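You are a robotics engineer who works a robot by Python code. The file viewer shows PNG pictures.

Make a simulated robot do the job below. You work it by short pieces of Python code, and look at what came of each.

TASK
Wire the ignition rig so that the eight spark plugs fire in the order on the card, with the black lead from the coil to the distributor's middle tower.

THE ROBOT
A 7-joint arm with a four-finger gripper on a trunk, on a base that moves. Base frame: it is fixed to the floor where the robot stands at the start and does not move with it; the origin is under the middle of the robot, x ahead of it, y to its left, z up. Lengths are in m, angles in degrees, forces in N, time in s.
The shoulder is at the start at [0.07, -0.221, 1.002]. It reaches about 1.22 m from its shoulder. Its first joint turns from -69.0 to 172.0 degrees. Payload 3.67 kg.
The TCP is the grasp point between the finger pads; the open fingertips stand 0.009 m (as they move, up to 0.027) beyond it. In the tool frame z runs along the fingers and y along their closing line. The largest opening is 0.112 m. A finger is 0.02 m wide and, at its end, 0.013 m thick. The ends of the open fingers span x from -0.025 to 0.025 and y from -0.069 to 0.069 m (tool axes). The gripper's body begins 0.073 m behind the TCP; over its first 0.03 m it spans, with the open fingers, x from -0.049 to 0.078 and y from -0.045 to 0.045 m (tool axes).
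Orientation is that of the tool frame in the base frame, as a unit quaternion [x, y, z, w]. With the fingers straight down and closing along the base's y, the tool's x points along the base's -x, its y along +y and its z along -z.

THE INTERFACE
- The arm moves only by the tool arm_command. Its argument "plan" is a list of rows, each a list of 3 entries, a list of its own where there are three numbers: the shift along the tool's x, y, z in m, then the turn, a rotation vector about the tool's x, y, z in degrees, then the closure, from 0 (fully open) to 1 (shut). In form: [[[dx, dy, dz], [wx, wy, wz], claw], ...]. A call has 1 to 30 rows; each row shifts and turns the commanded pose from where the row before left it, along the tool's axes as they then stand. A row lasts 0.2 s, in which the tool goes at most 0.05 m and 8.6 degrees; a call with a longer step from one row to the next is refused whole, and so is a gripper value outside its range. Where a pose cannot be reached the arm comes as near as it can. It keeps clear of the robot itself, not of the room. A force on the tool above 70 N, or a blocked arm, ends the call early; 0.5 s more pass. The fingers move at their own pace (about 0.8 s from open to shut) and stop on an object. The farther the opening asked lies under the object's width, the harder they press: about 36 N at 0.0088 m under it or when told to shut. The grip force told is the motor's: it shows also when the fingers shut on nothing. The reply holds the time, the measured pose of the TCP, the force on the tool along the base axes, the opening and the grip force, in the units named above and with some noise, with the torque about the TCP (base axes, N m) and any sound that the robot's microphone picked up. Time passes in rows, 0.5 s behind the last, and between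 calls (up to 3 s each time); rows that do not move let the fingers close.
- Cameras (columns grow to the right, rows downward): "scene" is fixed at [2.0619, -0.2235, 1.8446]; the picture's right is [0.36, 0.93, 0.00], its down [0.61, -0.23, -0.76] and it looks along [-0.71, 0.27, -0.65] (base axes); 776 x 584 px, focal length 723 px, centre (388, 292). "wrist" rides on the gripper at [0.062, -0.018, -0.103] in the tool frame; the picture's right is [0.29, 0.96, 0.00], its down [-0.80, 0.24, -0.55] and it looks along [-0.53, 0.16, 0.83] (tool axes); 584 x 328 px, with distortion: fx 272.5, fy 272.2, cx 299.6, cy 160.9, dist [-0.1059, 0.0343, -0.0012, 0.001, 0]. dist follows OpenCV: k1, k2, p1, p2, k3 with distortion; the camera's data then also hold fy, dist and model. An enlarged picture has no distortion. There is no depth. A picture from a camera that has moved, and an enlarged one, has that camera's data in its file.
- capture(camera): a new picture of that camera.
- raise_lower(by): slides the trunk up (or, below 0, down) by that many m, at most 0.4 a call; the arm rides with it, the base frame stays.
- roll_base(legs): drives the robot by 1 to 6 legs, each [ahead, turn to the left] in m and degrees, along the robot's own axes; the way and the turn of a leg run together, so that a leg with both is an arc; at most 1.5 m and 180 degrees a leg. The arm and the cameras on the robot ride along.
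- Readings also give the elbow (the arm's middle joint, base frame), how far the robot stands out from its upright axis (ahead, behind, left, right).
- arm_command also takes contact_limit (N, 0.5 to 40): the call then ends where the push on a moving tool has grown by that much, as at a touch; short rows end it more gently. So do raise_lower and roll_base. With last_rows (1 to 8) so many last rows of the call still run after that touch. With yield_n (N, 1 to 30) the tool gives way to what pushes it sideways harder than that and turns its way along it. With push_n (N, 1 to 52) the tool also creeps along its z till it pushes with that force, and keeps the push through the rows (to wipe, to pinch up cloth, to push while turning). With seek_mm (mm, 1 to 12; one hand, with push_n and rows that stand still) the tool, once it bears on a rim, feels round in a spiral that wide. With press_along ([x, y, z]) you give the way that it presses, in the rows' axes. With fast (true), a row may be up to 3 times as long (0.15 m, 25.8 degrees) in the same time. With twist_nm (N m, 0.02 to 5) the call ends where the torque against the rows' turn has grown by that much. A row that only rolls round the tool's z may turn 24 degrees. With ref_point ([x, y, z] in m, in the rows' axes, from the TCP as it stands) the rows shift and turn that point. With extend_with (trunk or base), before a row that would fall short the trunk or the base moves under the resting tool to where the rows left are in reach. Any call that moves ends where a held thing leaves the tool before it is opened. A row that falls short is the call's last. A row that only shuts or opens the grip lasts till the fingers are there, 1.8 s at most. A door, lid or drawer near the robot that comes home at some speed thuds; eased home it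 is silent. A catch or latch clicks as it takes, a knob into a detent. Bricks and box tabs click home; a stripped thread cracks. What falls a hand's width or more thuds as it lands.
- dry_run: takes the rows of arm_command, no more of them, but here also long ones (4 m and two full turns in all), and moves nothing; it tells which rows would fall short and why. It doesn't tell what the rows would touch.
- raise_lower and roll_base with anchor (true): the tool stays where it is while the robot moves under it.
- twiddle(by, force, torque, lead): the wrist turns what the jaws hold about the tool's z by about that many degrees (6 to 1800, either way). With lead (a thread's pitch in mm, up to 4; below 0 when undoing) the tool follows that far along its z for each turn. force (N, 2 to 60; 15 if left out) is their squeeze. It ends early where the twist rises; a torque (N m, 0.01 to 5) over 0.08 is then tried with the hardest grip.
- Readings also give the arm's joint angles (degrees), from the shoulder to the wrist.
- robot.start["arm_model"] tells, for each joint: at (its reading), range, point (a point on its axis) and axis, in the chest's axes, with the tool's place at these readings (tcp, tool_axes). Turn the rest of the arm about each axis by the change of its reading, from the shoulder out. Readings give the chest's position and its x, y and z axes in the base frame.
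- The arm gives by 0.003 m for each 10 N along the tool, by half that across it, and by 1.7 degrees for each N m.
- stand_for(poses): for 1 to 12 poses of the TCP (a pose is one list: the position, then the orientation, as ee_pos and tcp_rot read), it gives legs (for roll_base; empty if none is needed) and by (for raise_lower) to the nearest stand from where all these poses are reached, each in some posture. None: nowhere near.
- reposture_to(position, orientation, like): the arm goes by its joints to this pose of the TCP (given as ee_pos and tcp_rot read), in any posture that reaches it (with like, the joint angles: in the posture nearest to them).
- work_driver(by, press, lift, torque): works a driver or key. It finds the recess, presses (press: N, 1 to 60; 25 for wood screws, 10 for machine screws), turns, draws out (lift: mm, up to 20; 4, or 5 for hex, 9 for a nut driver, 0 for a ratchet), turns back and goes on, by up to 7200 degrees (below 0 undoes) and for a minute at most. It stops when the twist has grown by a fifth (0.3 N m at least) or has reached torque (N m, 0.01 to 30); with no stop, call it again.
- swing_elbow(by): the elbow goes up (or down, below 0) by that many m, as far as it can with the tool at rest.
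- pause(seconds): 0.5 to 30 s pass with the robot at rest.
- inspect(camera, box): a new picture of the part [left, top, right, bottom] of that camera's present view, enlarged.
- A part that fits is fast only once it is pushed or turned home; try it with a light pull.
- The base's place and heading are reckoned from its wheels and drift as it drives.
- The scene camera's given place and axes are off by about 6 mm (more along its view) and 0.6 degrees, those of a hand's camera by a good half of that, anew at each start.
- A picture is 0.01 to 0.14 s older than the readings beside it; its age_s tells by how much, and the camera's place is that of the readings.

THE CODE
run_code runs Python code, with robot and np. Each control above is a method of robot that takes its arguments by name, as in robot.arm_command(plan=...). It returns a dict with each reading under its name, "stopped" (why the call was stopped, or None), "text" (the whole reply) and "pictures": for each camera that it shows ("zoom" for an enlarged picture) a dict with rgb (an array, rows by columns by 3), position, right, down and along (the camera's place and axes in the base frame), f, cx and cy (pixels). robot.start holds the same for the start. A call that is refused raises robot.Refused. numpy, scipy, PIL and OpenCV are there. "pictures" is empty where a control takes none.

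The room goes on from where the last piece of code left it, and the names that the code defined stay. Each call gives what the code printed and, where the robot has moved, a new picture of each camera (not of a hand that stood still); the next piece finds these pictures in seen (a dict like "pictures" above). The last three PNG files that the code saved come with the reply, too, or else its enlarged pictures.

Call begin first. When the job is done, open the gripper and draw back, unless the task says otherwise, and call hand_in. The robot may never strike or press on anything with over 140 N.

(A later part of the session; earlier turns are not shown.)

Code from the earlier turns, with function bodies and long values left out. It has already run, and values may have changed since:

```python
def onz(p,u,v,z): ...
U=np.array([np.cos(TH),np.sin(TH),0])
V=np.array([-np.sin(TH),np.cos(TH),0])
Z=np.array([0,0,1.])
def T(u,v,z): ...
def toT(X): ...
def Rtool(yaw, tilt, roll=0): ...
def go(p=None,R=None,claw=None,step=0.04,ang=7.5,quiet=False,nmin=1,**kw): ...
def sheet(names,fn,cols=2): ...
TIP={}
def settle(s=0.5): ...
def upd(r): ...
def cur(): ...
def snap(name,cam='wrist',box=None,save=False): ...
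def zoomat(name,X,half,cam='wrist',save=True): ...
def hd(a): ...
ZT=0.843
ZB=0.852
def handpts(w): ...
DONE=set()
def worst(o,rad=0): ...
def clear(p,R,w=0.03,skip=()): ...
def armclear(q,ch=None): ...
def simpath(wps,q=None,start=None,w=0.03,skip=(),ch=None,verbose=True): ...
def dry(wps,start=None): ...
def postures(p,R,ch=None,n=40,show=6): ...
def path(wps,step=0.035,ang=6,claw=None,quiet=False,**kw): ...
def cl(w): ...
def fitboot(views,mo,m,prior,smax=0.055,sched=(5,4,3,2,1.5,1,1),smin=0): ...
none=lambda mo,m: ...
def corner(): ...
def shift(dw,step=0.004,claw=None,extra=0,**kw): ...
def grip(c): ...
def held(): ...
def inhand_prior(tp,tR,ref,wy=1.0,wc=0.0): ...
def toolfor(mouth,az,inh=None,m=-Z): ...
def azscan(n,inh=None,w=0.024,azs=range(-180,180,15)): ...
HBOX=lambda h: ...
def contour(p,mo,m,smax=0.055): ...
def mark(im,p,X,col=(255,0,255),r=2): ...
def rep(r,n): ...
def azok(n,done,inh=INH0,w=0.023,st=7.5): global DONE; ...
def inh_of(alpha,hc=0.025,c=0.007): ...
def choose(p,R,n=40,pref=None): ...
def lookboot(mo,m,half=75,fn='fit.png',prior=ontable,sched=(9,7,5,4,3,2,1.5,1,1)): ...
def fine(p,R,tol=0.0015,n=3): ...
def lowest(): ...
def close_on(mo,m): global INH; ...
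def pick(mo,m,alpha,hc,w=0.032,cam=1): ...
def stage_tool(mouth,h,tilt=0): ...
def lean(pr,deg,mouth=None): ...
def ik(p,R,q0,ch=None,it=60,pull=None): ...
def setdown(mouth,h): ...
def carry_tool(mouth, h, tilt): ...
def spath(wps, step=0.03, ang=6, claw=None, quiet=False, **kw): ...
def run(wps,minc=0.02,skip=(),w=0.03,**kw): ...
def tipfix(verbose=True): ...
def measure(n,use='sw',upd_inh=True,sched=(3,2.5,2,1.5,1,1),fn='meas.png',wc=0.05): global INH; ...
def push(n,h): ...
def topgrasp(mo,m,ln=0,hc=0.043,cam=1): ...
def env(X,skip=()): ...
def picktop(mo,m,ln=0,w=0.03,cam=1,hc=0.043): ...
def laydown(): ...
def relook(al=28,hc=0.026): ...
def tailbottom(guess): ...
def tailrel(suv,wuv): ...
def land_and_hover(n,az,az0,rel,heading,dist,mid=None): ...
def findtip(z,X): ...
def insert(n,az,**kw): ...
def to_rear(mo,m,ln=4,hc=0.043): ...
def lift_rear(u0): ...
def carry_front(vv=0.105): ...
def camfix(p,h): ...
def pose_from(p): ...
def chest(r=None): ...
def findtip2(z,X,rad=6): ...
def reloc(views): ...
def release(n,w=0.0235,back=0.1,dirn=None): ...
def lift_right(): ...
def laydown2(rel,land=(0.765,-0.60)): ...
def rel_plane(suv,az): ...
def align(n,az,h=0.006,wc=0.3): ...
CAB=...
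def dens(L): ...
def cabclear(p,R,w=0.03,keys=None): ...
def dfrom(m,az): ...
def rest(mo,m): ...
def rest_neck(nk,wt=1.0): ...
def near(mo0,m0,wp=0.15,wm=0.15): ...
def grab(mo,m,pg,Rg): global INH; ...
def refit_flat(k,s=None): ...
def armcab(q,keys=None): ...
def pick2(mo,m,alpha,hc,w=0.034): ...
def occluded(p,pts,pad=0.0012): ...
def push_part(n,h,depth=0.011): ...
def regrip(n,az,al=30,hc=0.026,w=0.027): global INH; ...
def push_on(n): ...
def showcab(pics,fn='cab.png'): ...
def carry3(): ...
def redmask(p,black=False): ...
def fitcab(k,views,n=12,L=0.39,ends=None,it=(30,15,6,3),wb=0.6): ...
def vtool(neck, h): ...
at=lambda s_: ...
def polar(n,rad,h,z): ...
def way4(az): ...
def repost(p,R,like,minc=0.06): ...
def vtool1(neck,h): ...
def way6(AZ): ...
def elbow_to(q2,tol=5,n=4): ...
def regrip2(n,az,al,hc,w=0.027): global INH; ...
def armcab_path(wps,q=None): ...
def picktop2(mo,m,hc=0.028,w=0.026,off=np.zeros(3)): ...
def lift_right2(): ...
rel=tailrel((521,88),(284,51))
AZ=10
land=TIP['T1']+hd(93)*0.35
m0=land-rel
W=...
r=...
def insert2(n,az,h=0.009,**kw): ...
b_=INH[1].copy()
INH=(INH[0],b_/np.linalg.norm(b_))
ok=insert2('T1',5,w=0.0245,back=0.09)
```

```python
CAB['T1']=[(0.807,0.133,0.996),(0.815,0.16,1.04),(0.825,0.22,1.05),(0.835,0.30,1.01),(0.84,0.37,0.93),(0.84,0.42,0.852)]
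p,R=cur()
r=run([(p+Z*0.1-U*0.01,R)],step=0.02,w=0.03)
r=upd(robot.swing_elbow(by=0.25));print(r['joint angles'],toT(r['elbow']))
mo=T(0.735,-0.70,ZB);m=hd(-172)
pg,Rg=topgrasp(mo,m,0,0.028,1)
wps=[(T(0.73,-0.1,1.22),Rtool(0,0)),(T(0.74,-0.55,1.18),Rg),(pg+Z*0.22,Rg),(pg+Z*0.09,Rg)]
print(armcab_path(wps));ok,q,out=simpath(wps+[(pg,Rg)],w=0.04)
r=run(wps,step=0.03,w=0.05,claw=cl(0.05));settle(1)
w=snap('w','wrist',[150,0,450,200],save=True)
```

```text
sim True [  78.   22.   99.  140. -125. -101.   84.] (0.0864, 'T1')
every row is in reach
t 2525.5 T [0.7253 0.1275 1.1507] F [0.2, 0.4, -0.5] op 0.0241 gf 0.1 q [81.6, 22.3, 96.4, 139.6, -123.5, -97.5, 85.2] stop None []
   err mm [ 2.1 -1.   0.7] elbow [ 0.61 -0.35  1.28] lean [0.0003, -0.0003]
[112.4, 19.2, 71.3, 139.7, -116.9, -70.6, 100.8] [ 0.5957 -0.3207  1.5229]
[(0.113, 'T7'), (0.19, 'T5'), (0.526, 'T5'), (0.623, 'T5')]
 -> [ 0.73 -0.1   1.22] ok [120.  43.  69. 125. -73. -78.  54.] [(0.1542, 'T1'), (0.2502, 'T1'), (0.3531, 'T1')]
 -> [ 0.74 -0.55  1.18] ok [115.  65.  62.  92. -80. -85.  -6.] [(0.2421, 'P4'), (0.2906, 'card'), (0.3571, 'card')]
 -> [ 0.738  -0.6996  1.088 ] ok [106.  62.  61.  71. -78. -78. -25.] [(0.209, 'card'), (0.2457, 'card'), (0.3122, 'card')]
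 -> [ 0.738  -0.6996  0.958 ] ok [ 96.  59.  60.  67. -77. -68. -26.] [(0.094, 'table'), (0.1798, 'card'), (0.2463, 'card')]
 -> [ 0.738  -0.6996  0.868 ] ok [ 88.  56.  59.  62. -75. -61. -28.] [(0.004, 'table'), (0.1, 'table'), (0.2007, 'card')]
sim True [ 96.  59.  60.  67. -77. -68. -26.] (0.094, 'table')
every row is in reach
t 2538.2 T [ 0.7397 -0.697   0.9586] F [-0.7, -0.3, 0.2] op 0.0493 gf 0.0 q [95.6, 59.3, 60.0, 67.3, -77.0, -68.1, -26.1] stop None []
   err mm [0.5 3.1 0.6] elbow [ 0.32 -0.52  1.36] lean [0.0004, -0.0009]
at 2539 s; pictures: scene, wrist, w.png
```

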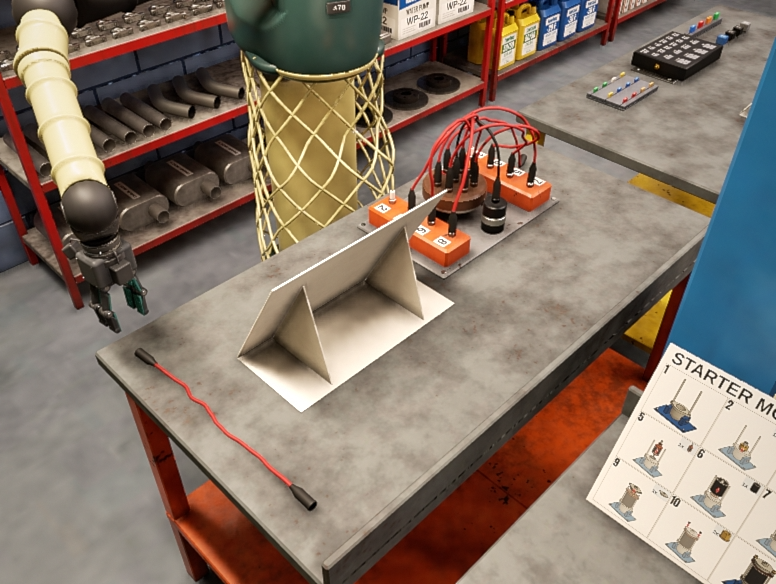

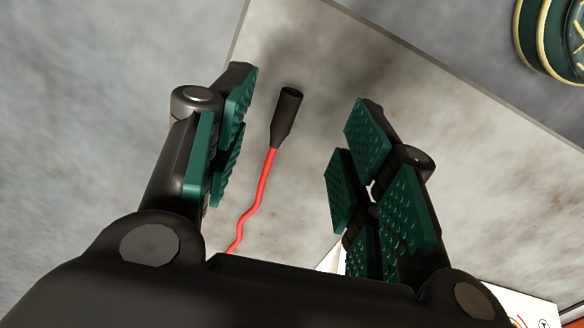

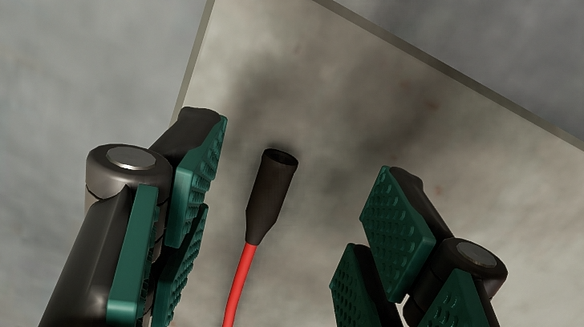

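```python
mo=onz(w,280,157,ZB);nk=onz(w,252,243,ZB);m=(mo-nk)/np.linalg.norm(mo-nk)
mo,m=lookboot(mo,m);m[2]=0;m/=np.linalg.norm(m);mo[2]=ZB
pg,Rg=topgrasp(mo,m,0,0.028,1);go(pg+Z*0.03,Rg,claw=cl(0.028),step=0.012,quiet=True);settle(0.8)
mo2,m2=lookboot(mo,m,half=90,sched=(4,3,2,1.5,1,1))
if np.linalg.norm(mo2-mo)<0.005: m2[2]=0;m=m2/np.linalg.norm(m2);mo=mo2;mo[2]=ZB
picktop2(mo,m,0.0275,0.028)
ok=close_on(mo,m)
if ok:
    w1=snap('w1','wrist',[240,90,340,230])
    r=shift(Z*0.03,step=0.003);p,R=cur();r=spath([(p+Z*0.07,R)],step=0.008);r=settle(3);print(r['opening'],r['mean force'])
    w2=snap('w2','wrist',[240,90,340,230]);sheet([w1['rgb'],w2['rgb']],'grab.png')
```

```text
boot [ 0.7506 -0.6947  0.852 ] heading -174.2 mz 0.00 (0.05, -0.05, 86) moved mm [-0.3307  0.5198  0.0311]
boot [ 0.7524 -0.6957  0.8521] heading -174.4 mz -0.00 (0.08, -0.06, 86) moved mm [ 1.7936 -1.035   0.0587]
pre err [-0.8349  0.5459 -0.3436]
mid [-0.9593 -0.1136  7.5818]
z 0.8538 F -0.2 | z 0.8524 F -0.0 | z 0.8499 F -0.2 | z 0.8482 F 0.2 | z 0.8476 F -0.0 | z 0.8476 F 0.0 | z 0.8472 F 1.1 | z 0.8462 F 2.0 | z 0.8463 F 4.4 | grip 0.0177 35.7 [0.13, -1.07, 1.85]
INH (array([-0.0004,  0.    ,  0.0146]), array([1.    , 0.    , 0.0009]))
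t 2563.6 T [ 0.7534 -0.6959  0.967 ] F [0.7, 0.1, -0.6] op 0.0177 gf 35.7 q [101.5, 56.2, 50.8, 66.3, -70.9, -66.2, -24.4] stop None []
   err mm [ 0.6 -0.1  0.5] elbow [ 0.34 -0.52  1.37] lean [0.0003, -0.001]
0.0177 [0.08, -0.09, -0.37]
at 2567 s; pictures: scene, wrist, w1.png, s1.png, grab.png
```

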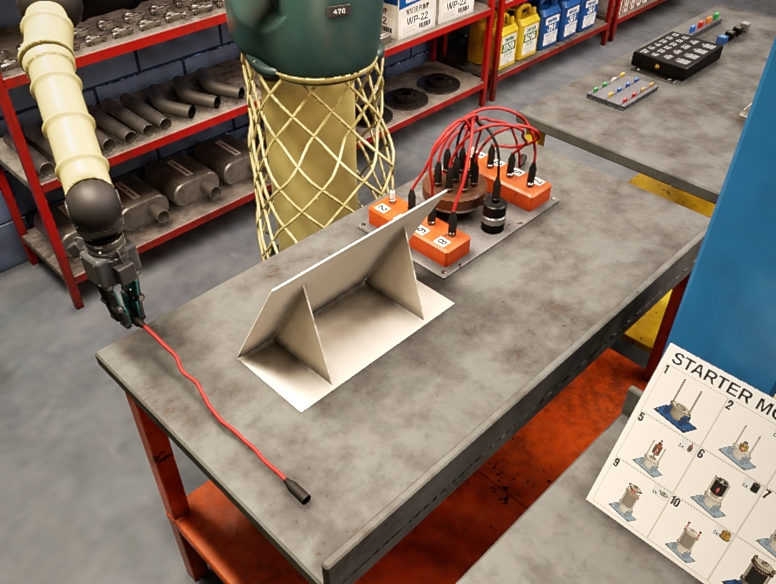

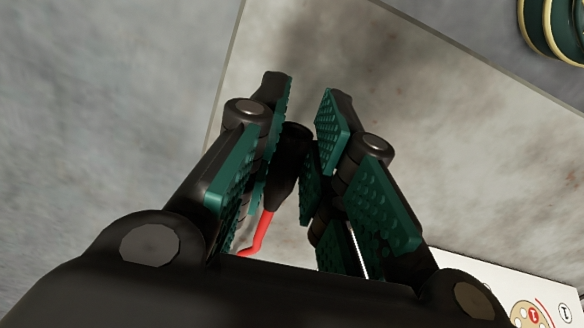

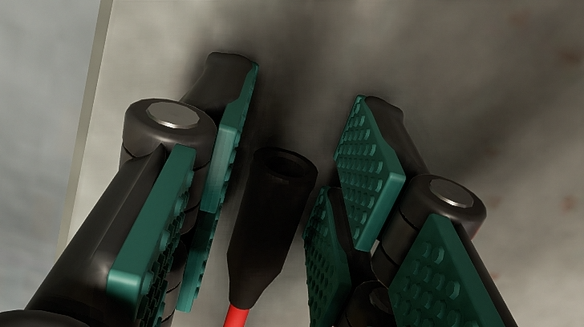

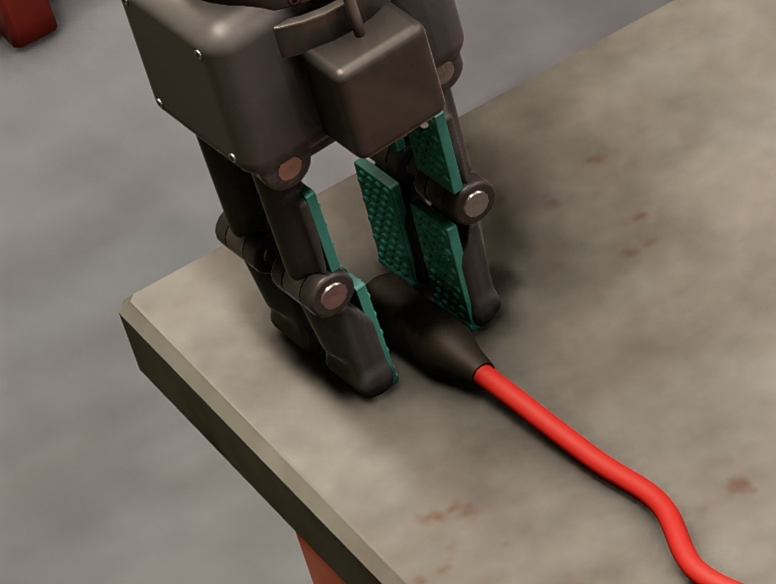

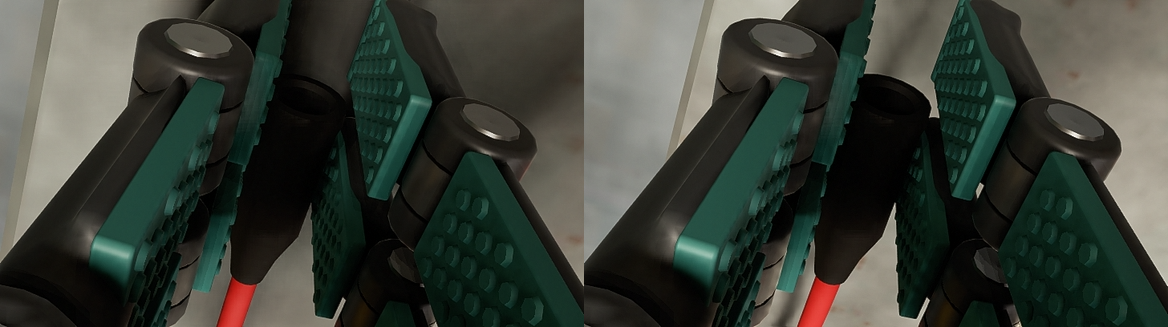

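```python
r=run([stage_tool(T(0.79,-0.66,1.06),182)],step=0.012)
r=lift_right2()
s2=snap('s2','scene',[60,0,460,420],save=True)
```

```text
sim True [110.  55.  51.  70. -71. -74. -16.] (0.1388, 'table')
every row is in reach
t 2570.2 T [ 0.7892 -0.6585  1.076 ] F [0.9, 0.0, 0.2] op 0.0177 gf 36.2 q [108.1, 55.7, 54.3, 70.3, -73.1, -74.5, -15.8] stop None []
   err mm [-1.   1.2  1.4] elbow [ 0.34 -0.51  1.42] lean [0.0007, -0.0009]
sim True [129.  62.  59.  80. -72. -87.  -9.] (0.1993, 'card')
every row is in reach
t 2575.8 T [ 0.7576 -0.6201  1.343 ] F [-0.4, 0.7, -0.9] op 0.0177 gf 36.0 q [129.0, 61.7, 59.0, 79.2, -72.3, -87.7, -9.0] stop None []
   err mm [ 0.5  0.1 -1.3] elbow [ 0.26 -0.51  1.49] lean [0.0003, -0.0008]
sim True [135.  53.  52. 106. -86. -85. 124.] (0.2785, 'card')
every row is in reach
t 2590.4 T [ 0.7833 -0.4149  1.3139] F [-0.2, -0.1, -0.5] op 0.0177 gf 35.8 q [135.3, 53.1, 52.6, 106.7, -86.1, -85.4, 124.5] stop None []
   err mm [-0.2 -0.2  0.4] elbow [ 0.29 -0.48  1.55] lean [0.0002, -0.0007]
at 2595 s; pictures: scene, wrist, s2.png
```

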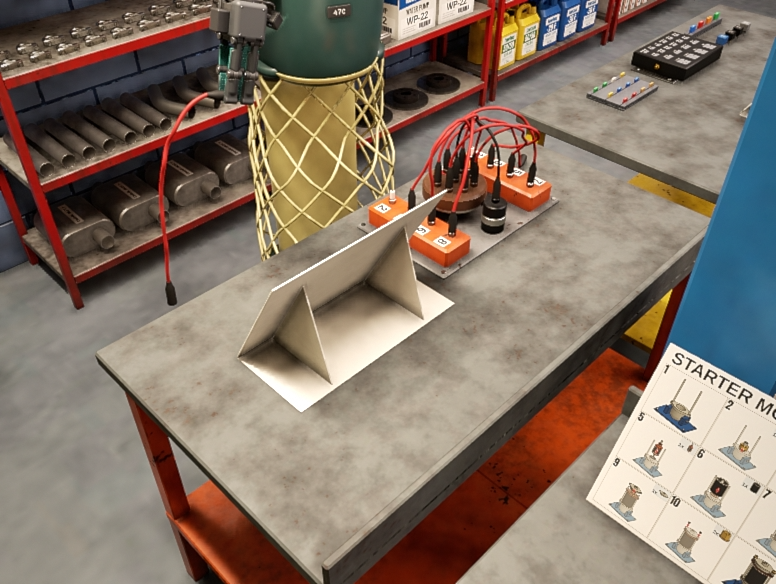

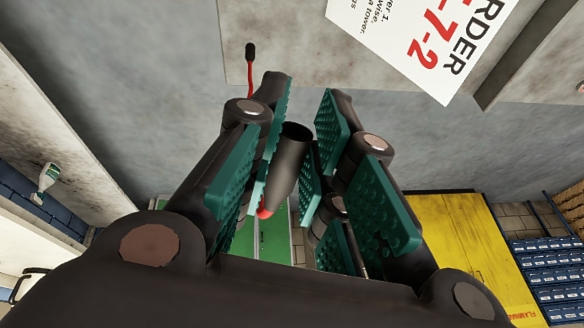

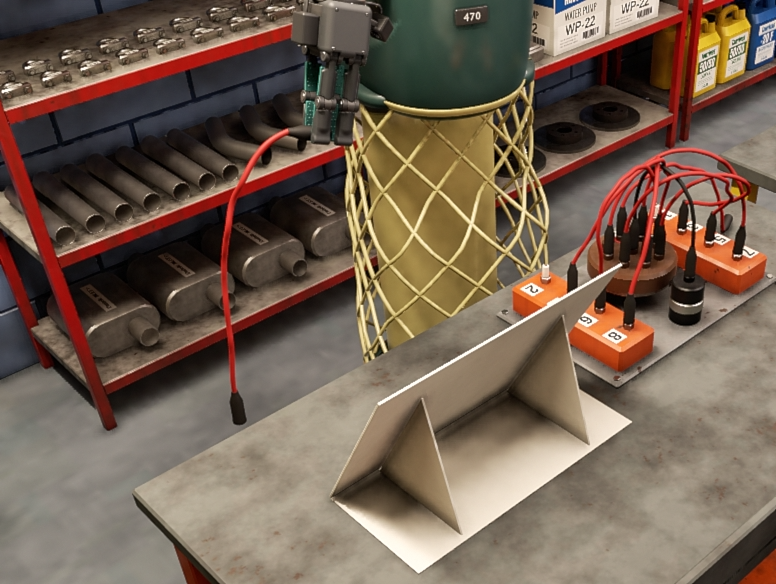

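```python
rel=tailrel((172,303),(250.5,46))
r=laydown2(rel,land=(0.77,-0.595))
if r: mo,m=relook(33,0.028)
for al,hc,c in ((30,0.027,0.007),(35,0.029,0.006),(35,0.029,0.005),(40,0.031,0.006),(40,0.031,0.005)):
    print(al,hc,c,end=' ');azok('T8',DONE,inh_of(al,hc,c),0.0225)
```

```text
tail bottom [ 0.7427 -0.6008  0.9204] [0.0042, 0.0042] rel [-0.0422 -0.1808 -0.3801]
m0 [ 0.8122 -0.4142  1.2231]
sim True [131.  50.  52. 105. -87. -82. 126.] (0.2363, 'card')
every row is in reach
t 2597.1 T [ 0.8113 -0.4094  1.2768] F [-0.4, 0.0, -0.3] op 0.0177 gf 35.7 q [131.3, 50.3, 52.1, 104.9, -87.5, -82.3, 126.0] stop None []
   err mm [ 0.7 -0.1  0.2] elbow [ 0.33 -0.47  1.55] lean [0.0003, -0.0005]
sim True [ 99.  38.  53. 107. -85. -50. 141.] (0.0324, 'bankR')
every row is in reach
t 2605.6 T [ 0.8179 -0.1518  0.9068] F [-0.2, 0.3, -0.7] op 0.0177 gf 35.2 q [99.4, 37.7, 53.0, 107.4, -84.3, -50.4, 140.7] stop None []
   err mm [-1.7 -0.4  0.4] elbow [ 0.5  -0.45  1.38] lean [0.0002, -0.0005]
down at [ 0.8213 -0.1483  0.8526]
sim True [ 76.  55.  76.  95. -35. -52.  84.] (0.0365, 'bankR')
every row is in reach
t 2619.2 T [ 0.8125 -0.203   0.9209] F [-0.1, 0.8, 0.3] op 0.0451 gf 0.3 q [75.3, 54.2, 76.9, 94.3, -35.7, -52.0, 83.8] stop None []
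   err mm [ 0.7  1.8 -1.5] elbow [ 0.36 -0.51  1.24] lean [0.0002, -0.0007]
boot [ 0.8231 -0.1483  0.8519] heading 79.4 mz 0.00 (0.05, 0.04, 86) moved mm [ 1.7874  0.0734 -0.0513]
30 0.027 0.007 T8  -7.5:1 0:2 7.5:2 15:1 22.5:2 30:1 37.5:2 45:2 52.5:1
35 0.029 0.006 T8  -7.5:2 0:2 7.5:2 15:2 22.5:2 30:1 37.5:2 45:2 52.5:2
35 0.029 0.005 T8  -7.5:2 0:2 7.5:2 15:2 22.5:3 30:2 37.5:2 45:2 52.5:2
40 0.031 0.006 T8  -7.5:2 0:2 7.5:2 15:2 22.5:2 30:1 37.5:2 45:2 52.5:2
40 0.031 0.005 T8  -7.5:2 0:2 7.5:2 15:2 22.5:3 30:2 37.5:2 45:2 52.5:2
at 2620 s; pictures: scene, wrist, fit.png
```

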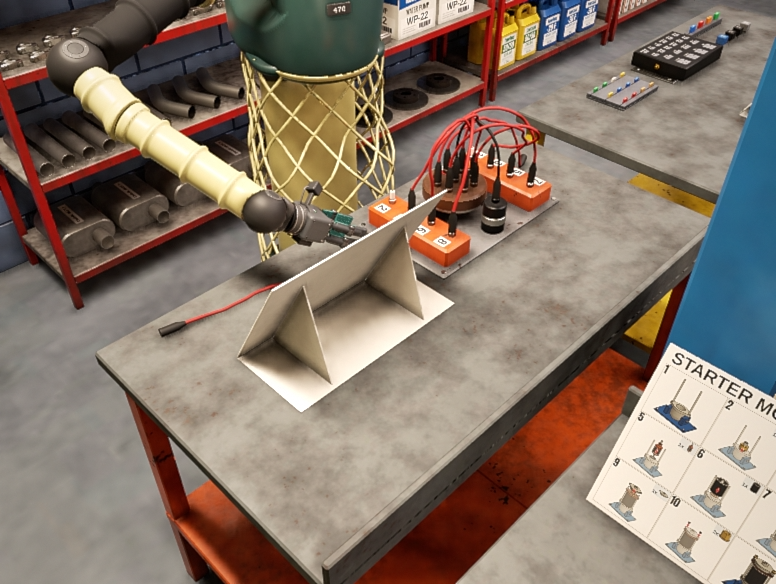

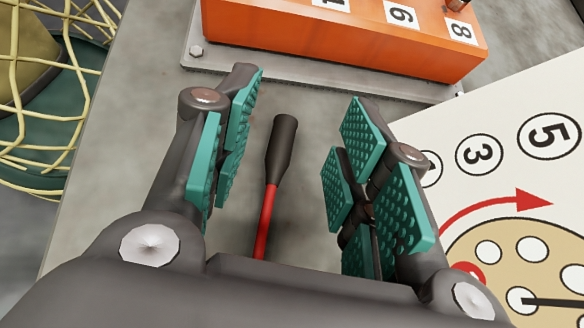

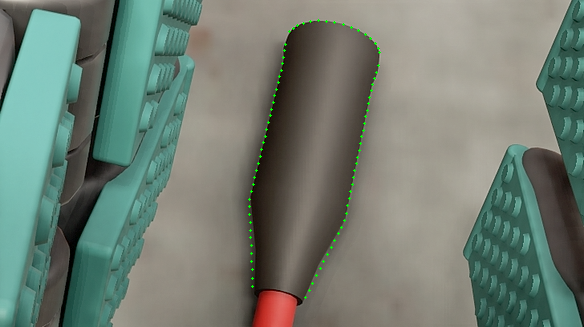

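```python
m[2]=0;m/=np.linalg.norm(m);mo[2]=ZB
ok=pick2(mo,m,33,0.028);print(ok)
azok('T8',DONE,INH,0.0225);azok('T8',DONE,INH,0.0185)
p,R=cur();AZ=10
W=[(p+Z*0.06-V*0.005,R),carry_tool(T(0.80,-0.14,0.99),82,15),carry_tool(T(0.785,-0.08,1.03),88,50),toolfor(T(0.775,0.0,1.02),-85),toolfor(T(0.775,0.06,1.012),-40),toolfor(TIP['T8']+Z*0.038-U*0.018-V*0.005,0),toolfor(TIP['T8']+Z*0.02,AZ)]
print(armcab_path(W));ok,q,out=simpath(W+[toolfor(TIP['T8']-Z*0.022,AZ)],w=0.0185,skip=('T8',));dry(W)
```

```text
pre err [-1.0744  0.6334  1.6673]
boot moved [ 1.1197 -0.1626  0.0227] deg 0.3 (0.09, -0.01, 86)
touch z 0.8432 [-0.71, -0.43, 1.1] off [-0.2731 -0.1262 -1.835 ]
grip 0.0177 36.3 [0.17, 0.14, 0.33]
INH (array([-0.0035,  0.    ,  0.0403]), array([0.5376, 0.    , 0.8432]))
True
T8  -7.5:1 0:2 7.5:2 15:1 22.5:1 30:1 37.5:2 45:2 52.5:1
T8  -15:2 -7.5:3 0:4 7.5:4 15:3 22.5:3 30:3 37.5:4 45:4 52.5:3 60:1
[(0.126, 'T3'), (0.113, 'T3'), (0.073, 'T3'), (0.042, 'T7'), (0.036, 'T7'), (0.028, 'T1'), (0.01, 'T1')]
 -> [ 0.8171 -0.1848  0.9366] ok [ 76.  54.  77.  96. -35. -50.  85.] [(0.0311, 'table'), (0.0695, 'table'), (0.13, 'card')]
 -> [ 0.7966 -0.1644  1.0221] ok [ 93.  54.  68. 108. -51. -50. 106.] [(0.0838, 'bankR'), (0.1078, 'card'), (0.1697, 'card')]
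 -> [ 0.7849 -0.0818  1.0704] ok [113.  36.  55. 119. -77. -58. 142.] [(0.0831, 'P4'), (0.1641, 'card'), (0.231, 'card')]
 -> [0.7729 0.0245 1.0521] ok [118.   2.  50. 119. -87. -77. 168.] [(0.0512, 'T7'), (0.0948, 'T1'), (0.1944, 'T1')]
 -> [0.7561 0.0758 1.0441] ok [ 121.    0.   50.  130. -112.  -67.  150.] [(0.0477, 'T7'), (0.0975, 'T1'), (0.1979, 'T1')]
 -> [0.7647 0.0918 1.0333] ok [ 122.    4.   43.  134. -137.  -51.  128.] [(0.03, 'T1'), (0.1163, 'T1'), (0.224, 'T1')]
 -> [0.7831 0.0926 1.0153] ok [ 120.    5.   41.  132. -144.  -44.  121.] [(0.0103, 'T1'), (0.0997, 'T1'), (0.204, 'T1')]
 -> [0.7831 0.0926 0.9733] ok [ 115.    5.   39.  130. -148.  -46.  122.] [(0.0038, 'T1'), (0.0653, 'T1'), (0.1719, 'T1')]
every row is in reach
at 2634 s; pictures: scene, wrist, fit.png
```

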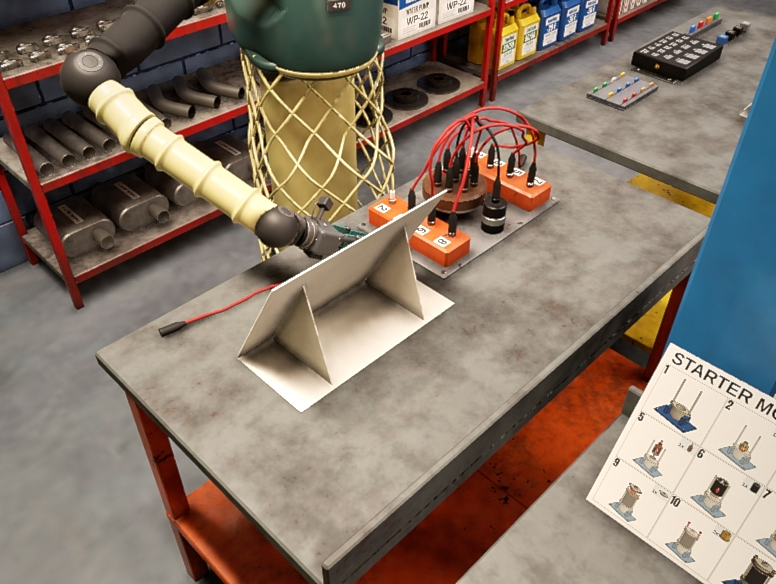

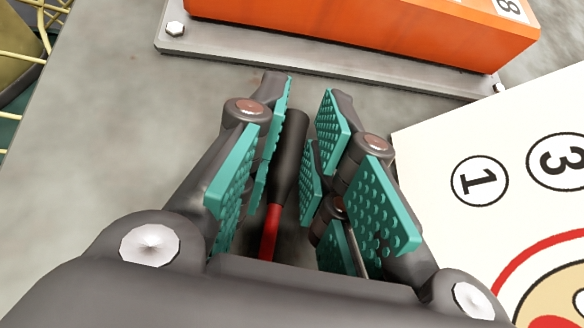

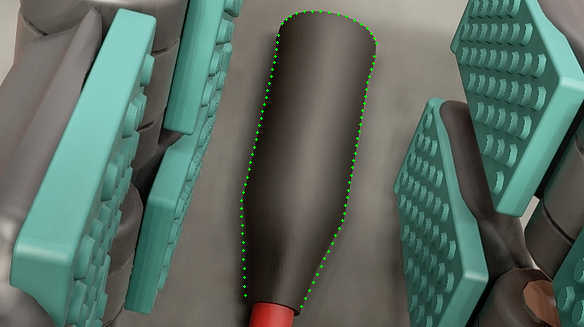

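```python
AZ=6
W=[(p+Z*0.06-V*0.005,R),carry_tool(T(0.80,-0.14,0.99),82,15),carry_tool(T(0.785,-0.08,1.03),95,50),toolfor(T(0.772,0.0,1.02),-68),toolfor(T(0.772,0.06,1.012),-35),toolfor(TIP['T8']+Z*0.038-U*0.018-V*0.005,0),toolfor(TIP['T8']+Z*0.02,AZ)]
r=run(W[:4],minc=0.0,step=0.01,ang=3,contact_limit=4,w=0.02);settle(0.5)
s1=snap('s1','scene',[200,80,560,350],save=True)
if r: r=run(W[4:],minc=0.005,step=0.008,ang=3,contact_limit=4,w=0.02);settle(1)
if r: a,b=measure('T8')
s2=snap('s2','scene',[300,80,560,275],save=True)
```

```text
sim True [118.   4.  51. 125. -98. -75. 160.] (0.0311, 'table')
every row is in reach
t 2649.9 T [0.7637 0.0218 1.052 ] F [-0.2, -0.4, -0.2] op 0.0185 gf 35.9 q [117.9, 4.8, 51.1, 124.5, -97.6, -75.8, 159.8] stop None []
   err mm [ 1.2 -0.6 -0.1] elbow [ 0.65 -0.21  1.57] lean [0.0002, -0.0001]
sim True [ 119.    6.   43.  132. -141.  -48.  121.] (0.0093, 'T1')
every row is in reach
t 2659.6 T [0.7835 0.0949 1.0149] F [-0.4, 0.3, -0.1] op 0.0182 gf 35.3 q [118.4, 6.4, 43.5, 131.7, -139.9, -48.3, 120.2] stop None []
   err mm [ 0.4  0.8 -0.3] elbow [ 0.64 -0.22  1.57] lean [0.0001, -0.0002]
tipfix ['T8', 'P1'] dx [0.98 0.44 0.07] res 0.07
inhand [-2.7  2.3 39.4] alpha 34.0 by 0.044 (0.14, -0.03, 40)
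mouth-tip (u,v,z) mm [ 0.2  3.  20.1] axis [-0.035  0.039 -0.999]
at 2661 s; pictures: scene, wrist, s1.png, meas.png, s2.png
```

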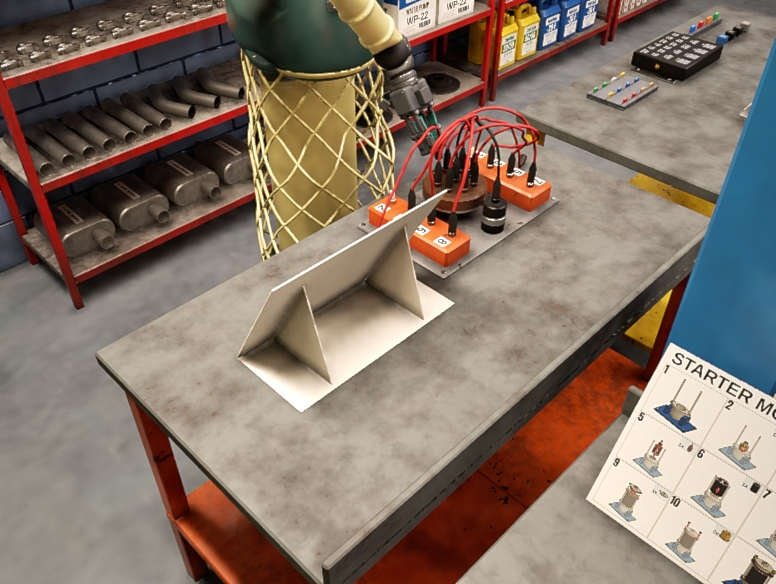

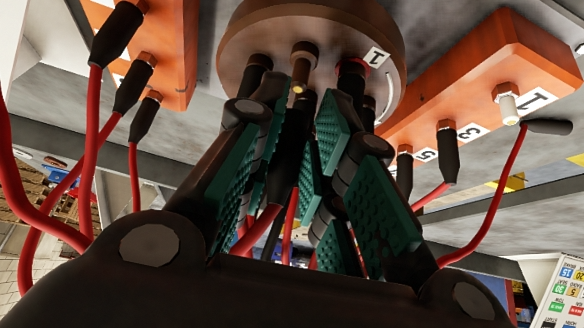

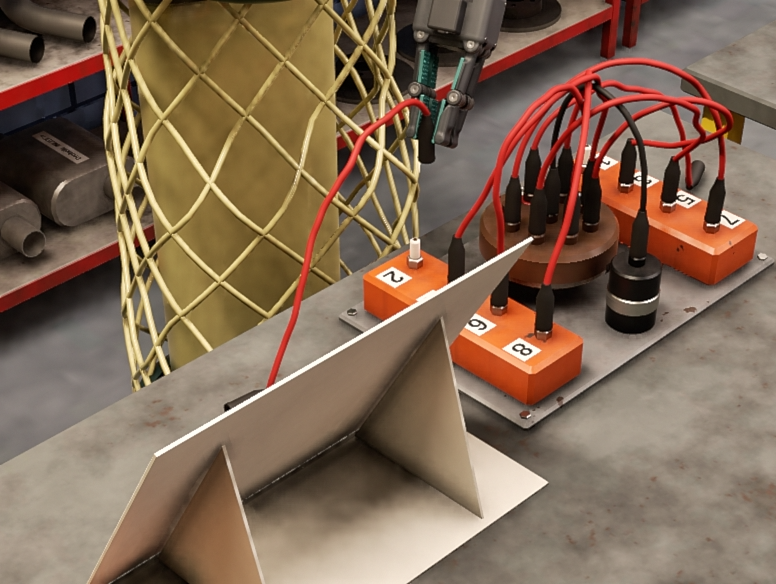

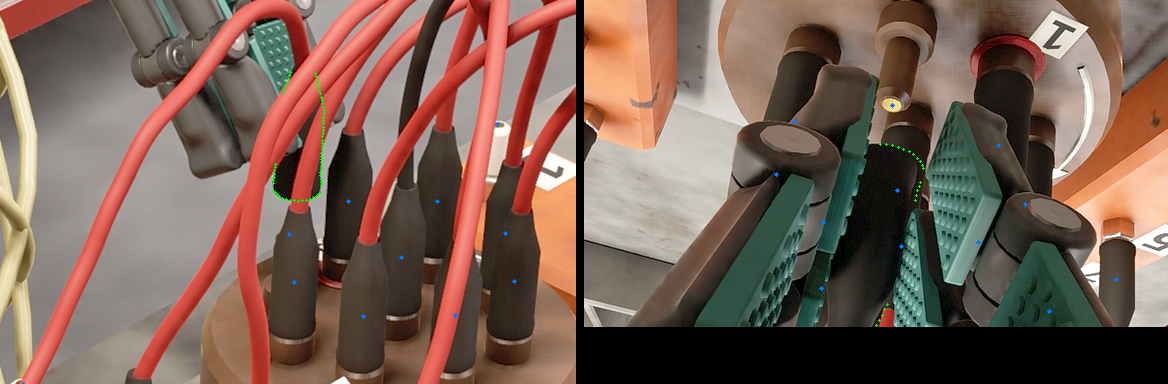

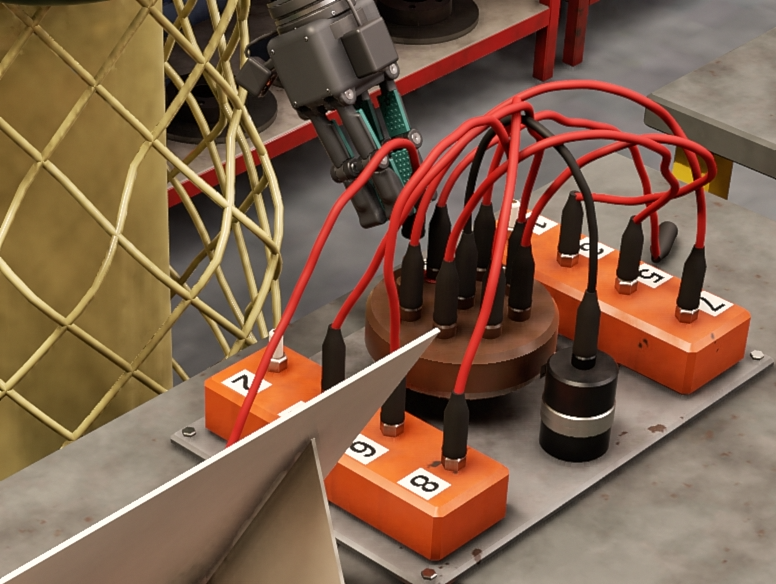

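```python
INH=(np.array([-0.003,0,0.0398]),np.array([0.55,0,0.835]));INH=(INH[0],INH[1]/np.linalg.norm(INH[1]))
r=spath([toolfor(TIP['T8']+Z*0.025-hd(AZ)*0.045,AZ)],step=0.005,ang=2,contact_limit=4);settle(1)
a,b=measure('T8',wc=0.15)
```

```text
t 2664.7 T [0.7375 0.0906 1.0209] F [-0.9, 0.7, -0.5] op 0.0182 gf 35.6 q [117.8, 7.9, 43.6, 137.8, -144.0, -53.6, 123.8] stop None []
   err mm [-1.2  0.6  1.2] elbow [ 0.64 -0.24  1.57] lean [0.0002, -0.0001]
tipfix ['P1'] dx [-0.19  0.12 -0.04] res 0.01
inhand [-4.   0.8 39.8] alpha 33.5 by 0.016 (0.11, 0.07, 93)
mouth-tip (u,v,z) mm [-45.1  -3.1  26.3] axis [-0.008  0.013 -1.   ]
at 2666 s; pictures: scene, wrist, meas.png
```

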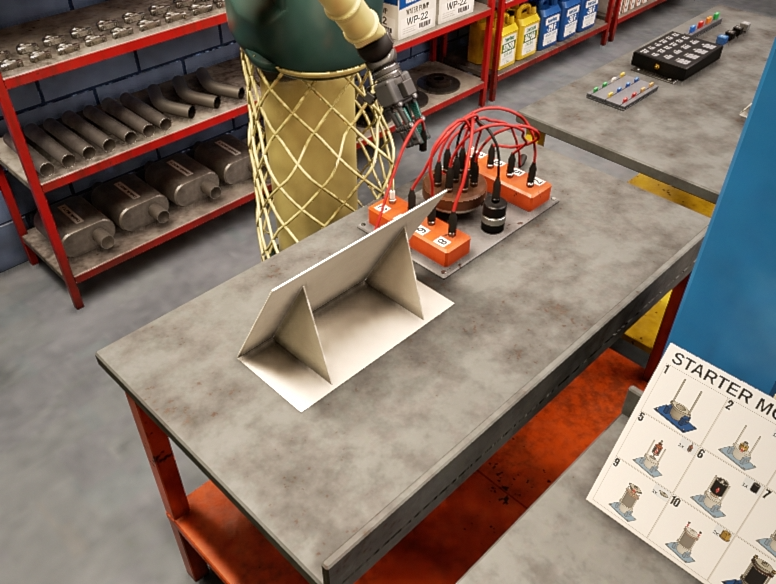

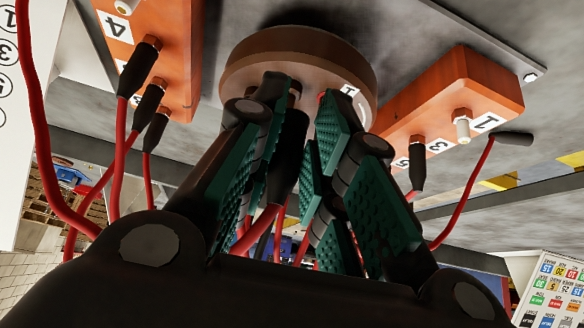

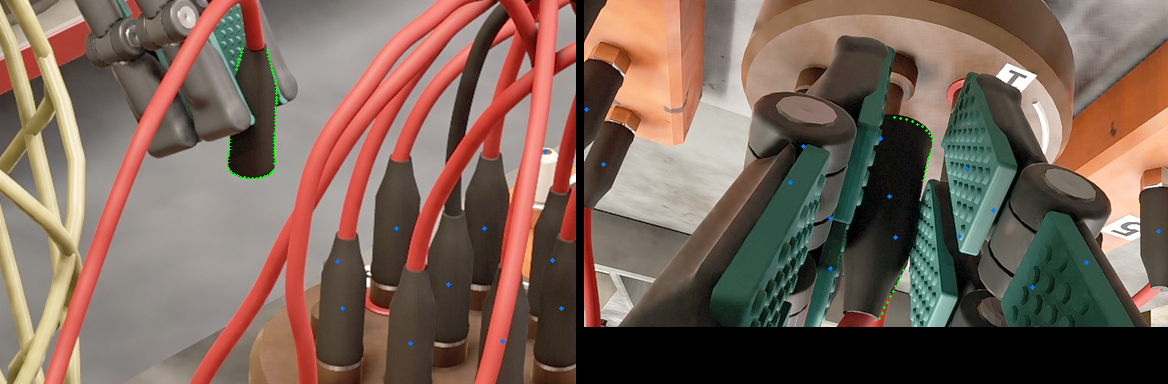

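```python
def mouth_fixed(n):
    settle(0.6);fx=tipfix();w=fx(zoomat('w',(held()[0]+TIP[n])/2+Z*0.012,110,save=False));a=w['tp']+w['tR']@INH[0];b=w['tR']@INH[1]
    im=np.clip(255*(w['rgb']/255.)**0.5,0,255).astype(np.uint8).copy();mark(im,w,contour(w,a,b)[0],(0,255,0),1);mark(im,w,np.array([TIP[n],a-Z*(a[2]-TIP[n][2])]),(0,120,255),2);sheet([im],'meas.png',1)
    print('mouth-tip',(toT(a-TIP[n])*1000).round(1),'axis',toT(b).round(3));return a
r=spath([toolfor(TIP['T8']+Z*0.022-hd(AZ)*0.01,AZ),toolfor(TIP['T8']+Z*0.015,AZ)],step=0.004,ang=2,contact_limit=3)
for i in range(3):
    a=mouth_fixed('T8');e=TIP['T8']-a;e[2]=0
    if np.linalg.norm(e)<0.0008 or np.linalg.norm(e)>0.005 or i==2: break
    shift(e*0.7,step=0.001,extra=2)
```

```text
t 2670.0 T [0.7823 0.0938 1.008 ] F [0.4, 0.0, 0.9] op 0.0182 gf 35.8 q [117.1, 6.3, 43.3, 131.9, -142.4, -50.8, 121.5] stop None []
   err mm [ 0.2 -0.3 -1. ] elbow [ 0.64 -0.23  1.56] lean [0.0002, -0.0002]
tipfix ['T8', 'P1'] dx [ 1.31 -0.2   0.66] res 0.09
mouth-tip [ 1.4 -0.5 14.8] axis [ 0.004  0.004 -1.   ]
tipfix ['T8', 'P1'] dx [ 1.66 -0.28 -0.15] res 0.08
mouth-tip [-0.3 -0.3 15.2] axis [ 0.005  0.004 -1.   ]
at 2672 s; pictures: scene, wrist, meas.png
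```

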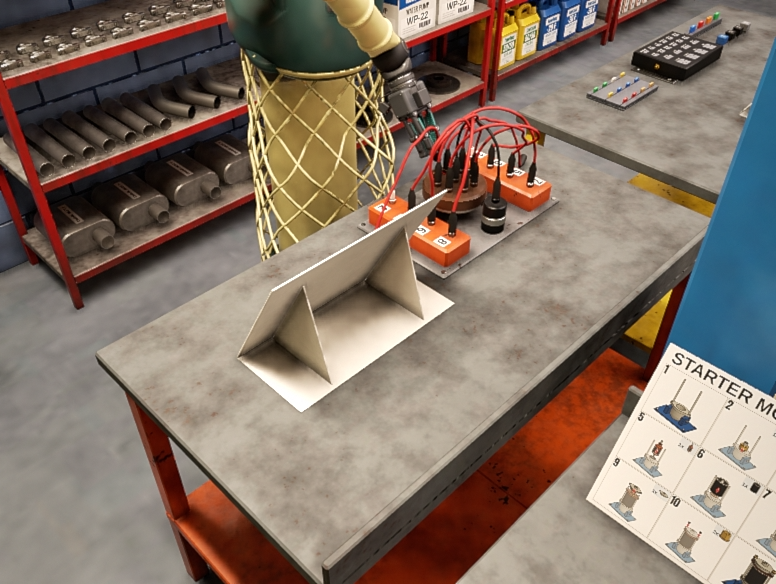

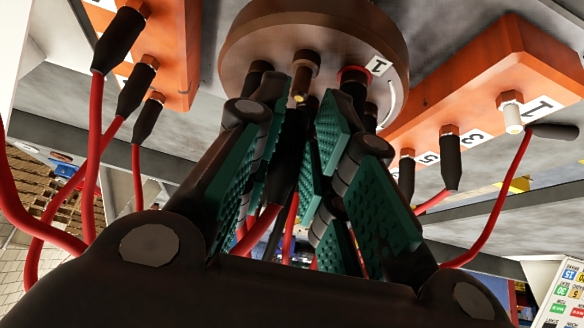

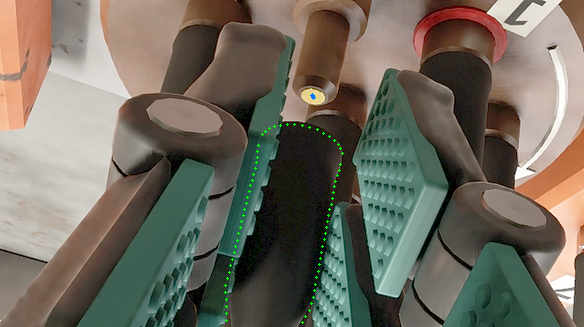

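```python
ok=push('T8',0.015) and release('T8',w=0.0228,back=0.09)
print(ok);settle(1);zoomat('s',TIP['T8']+Z*0.01,65,'scene');w=snap('w','wrist',[200,20,400,160],save=True)
```

```text
mouth-tip [-1.9  0.5 -1.4] F [-0.2  1.3  1.1] op 0.0182 ["stopped in row 20: the force on the tool changed by as much as was asked; the commanded pose now lies on the row's line, as far along as the tool got"]
mouth-tip [-0.5  0.3 -2.7] F [1.1 1.1 2.7] op 0.0182 []
mouth-tip [-1.5  1.1 -7.3] F [3.1 1.5 2. ] op 0.0182 []
mouth-tip [-0.7 -0.  -8.8] F [1.1 1.4 2.7] op 0.0182 []
mouth-tip [ -1.8  -0.2 -12.8] F [0.9 1.1 2.9] op 0.0182 []
mouth-tip [  0.2   0.8 -14.2] F [ 3.  -0.5  5.1] op 0.0182 []
mouth-tip [ -1.    0.7 -17. ] F [ 3.6 -0.9  8.3] op 0.0182 []
mouth-tip [ -1.3   1.1 -15.1] F [1.8 0.1 9. ] op 0.0182 []
mouth-tip [ -0.8  -0.9 -16.8] F [ 1.8 -0.  11.9] op 0.0182 []
mouth-tip [ -1.    0.8 -19.5] F [1.3 0.3 9.9] op 0.0182 []
mouth-tip [ -1.2   0.4 -21.5] F [ 1.6  0.7 10.1] op 0.0182 ['heard: snap']
pull test mouth-tip [  0.1   1.  -20.2] F [-2.6 -0.5 -2.9] op 0.0182 []
mouth-tip [ -0.8  -0.1 -20.9] F [ 2.4  0.9 -3.1] op 0.0182 []
mouth-tip [-20.1  -2.    8.7] F [-0.7  0.6  0.7] op 0.0225 []
True
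at 2703 s; pictures: scene, wrist, s.png, w.png
```

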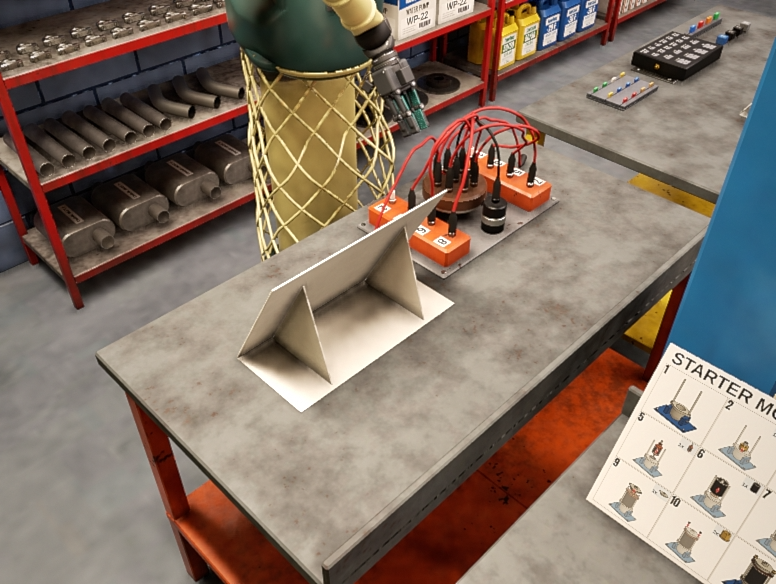

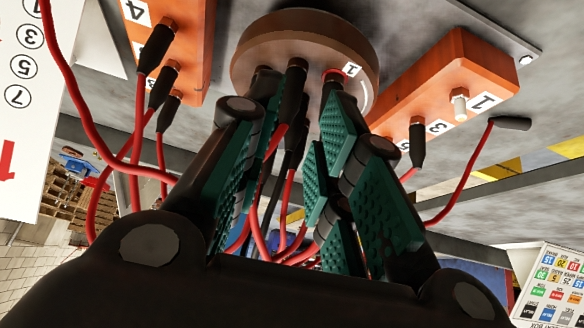

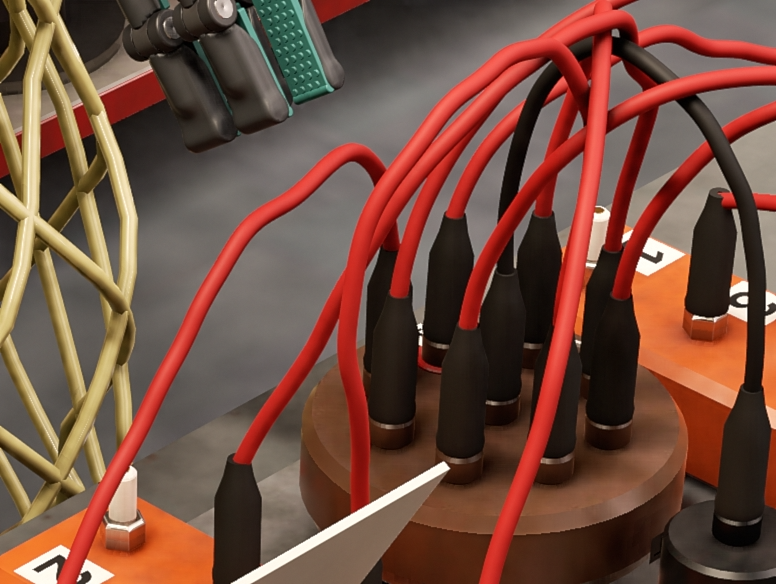

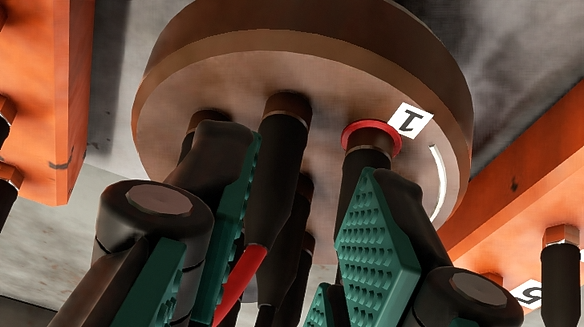

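```python
CAB['T8']=[(0.807,0.097,0.996),(0.808,0.075,1.035),(0.80,0.02,1.04),(0.79,-0.05,1.0),(0.78,-0.12,0.93),(0.77,-0.17,0.852)]
p,R=cur()
wps=[(p+Z*0.1-U*0.01,R),(T(0.73,-0.08,1.17),Rtool(0,10))]
print(armcab_path(wps));r=run(wps,step=0.025,w=0.03);grip(cl(0.1));settle(1.5)
wA=snap('wA','wrist',None,save=True)
r=run([(T(0.77,-0.27,1.10),Rtool(70,10))],step=0.025,w=0.1);settle(1.5)
wB=snap('wB','wrist',None,save=True);sv=snap('sv','scene',[320,100,500,260],save=True)
```

```text
[(0.057, 'T8'), (0.111, 'T8')]
sim True [146.  21.  31. 132. -69. -34.  54.] (0.0874, 'T8')
every row is in reach
t 2707.0 T [ 0.7295 -0.0801  1.1687] F [-0.4, 0.8, 0.7] op 0.0225 gf 0.1 q [143.9, 24.0, 33.9, 131.9, -72.5, -37.7, 56.2] stop None []
   err mm [-0.4 -0.3 -1.3] elbow [ 0.43 -0.31  1.72] lean [0.0001, -0.0004]
sim True [126.  48.  39. 113. -67. -54. -46.] (0.1557, 'card')
every row is in reach
t 2713.5 T [ 0.7711 -0.2683  1.1013] F [-0.3, 0.1, -0.3] op 0.1 gf 0.1 q [126.4, 47.2, 38.4, 113.3, -66.7, -53.6, -45.9] stop None []
   err mm [0.3 2.  1.3] elbow [ 0.37 -0.47  1.54] lean [0.0003, -0.0003]
at 2715 s; pictures: scene, wrist, wA.png, wB.png, sv.png
```

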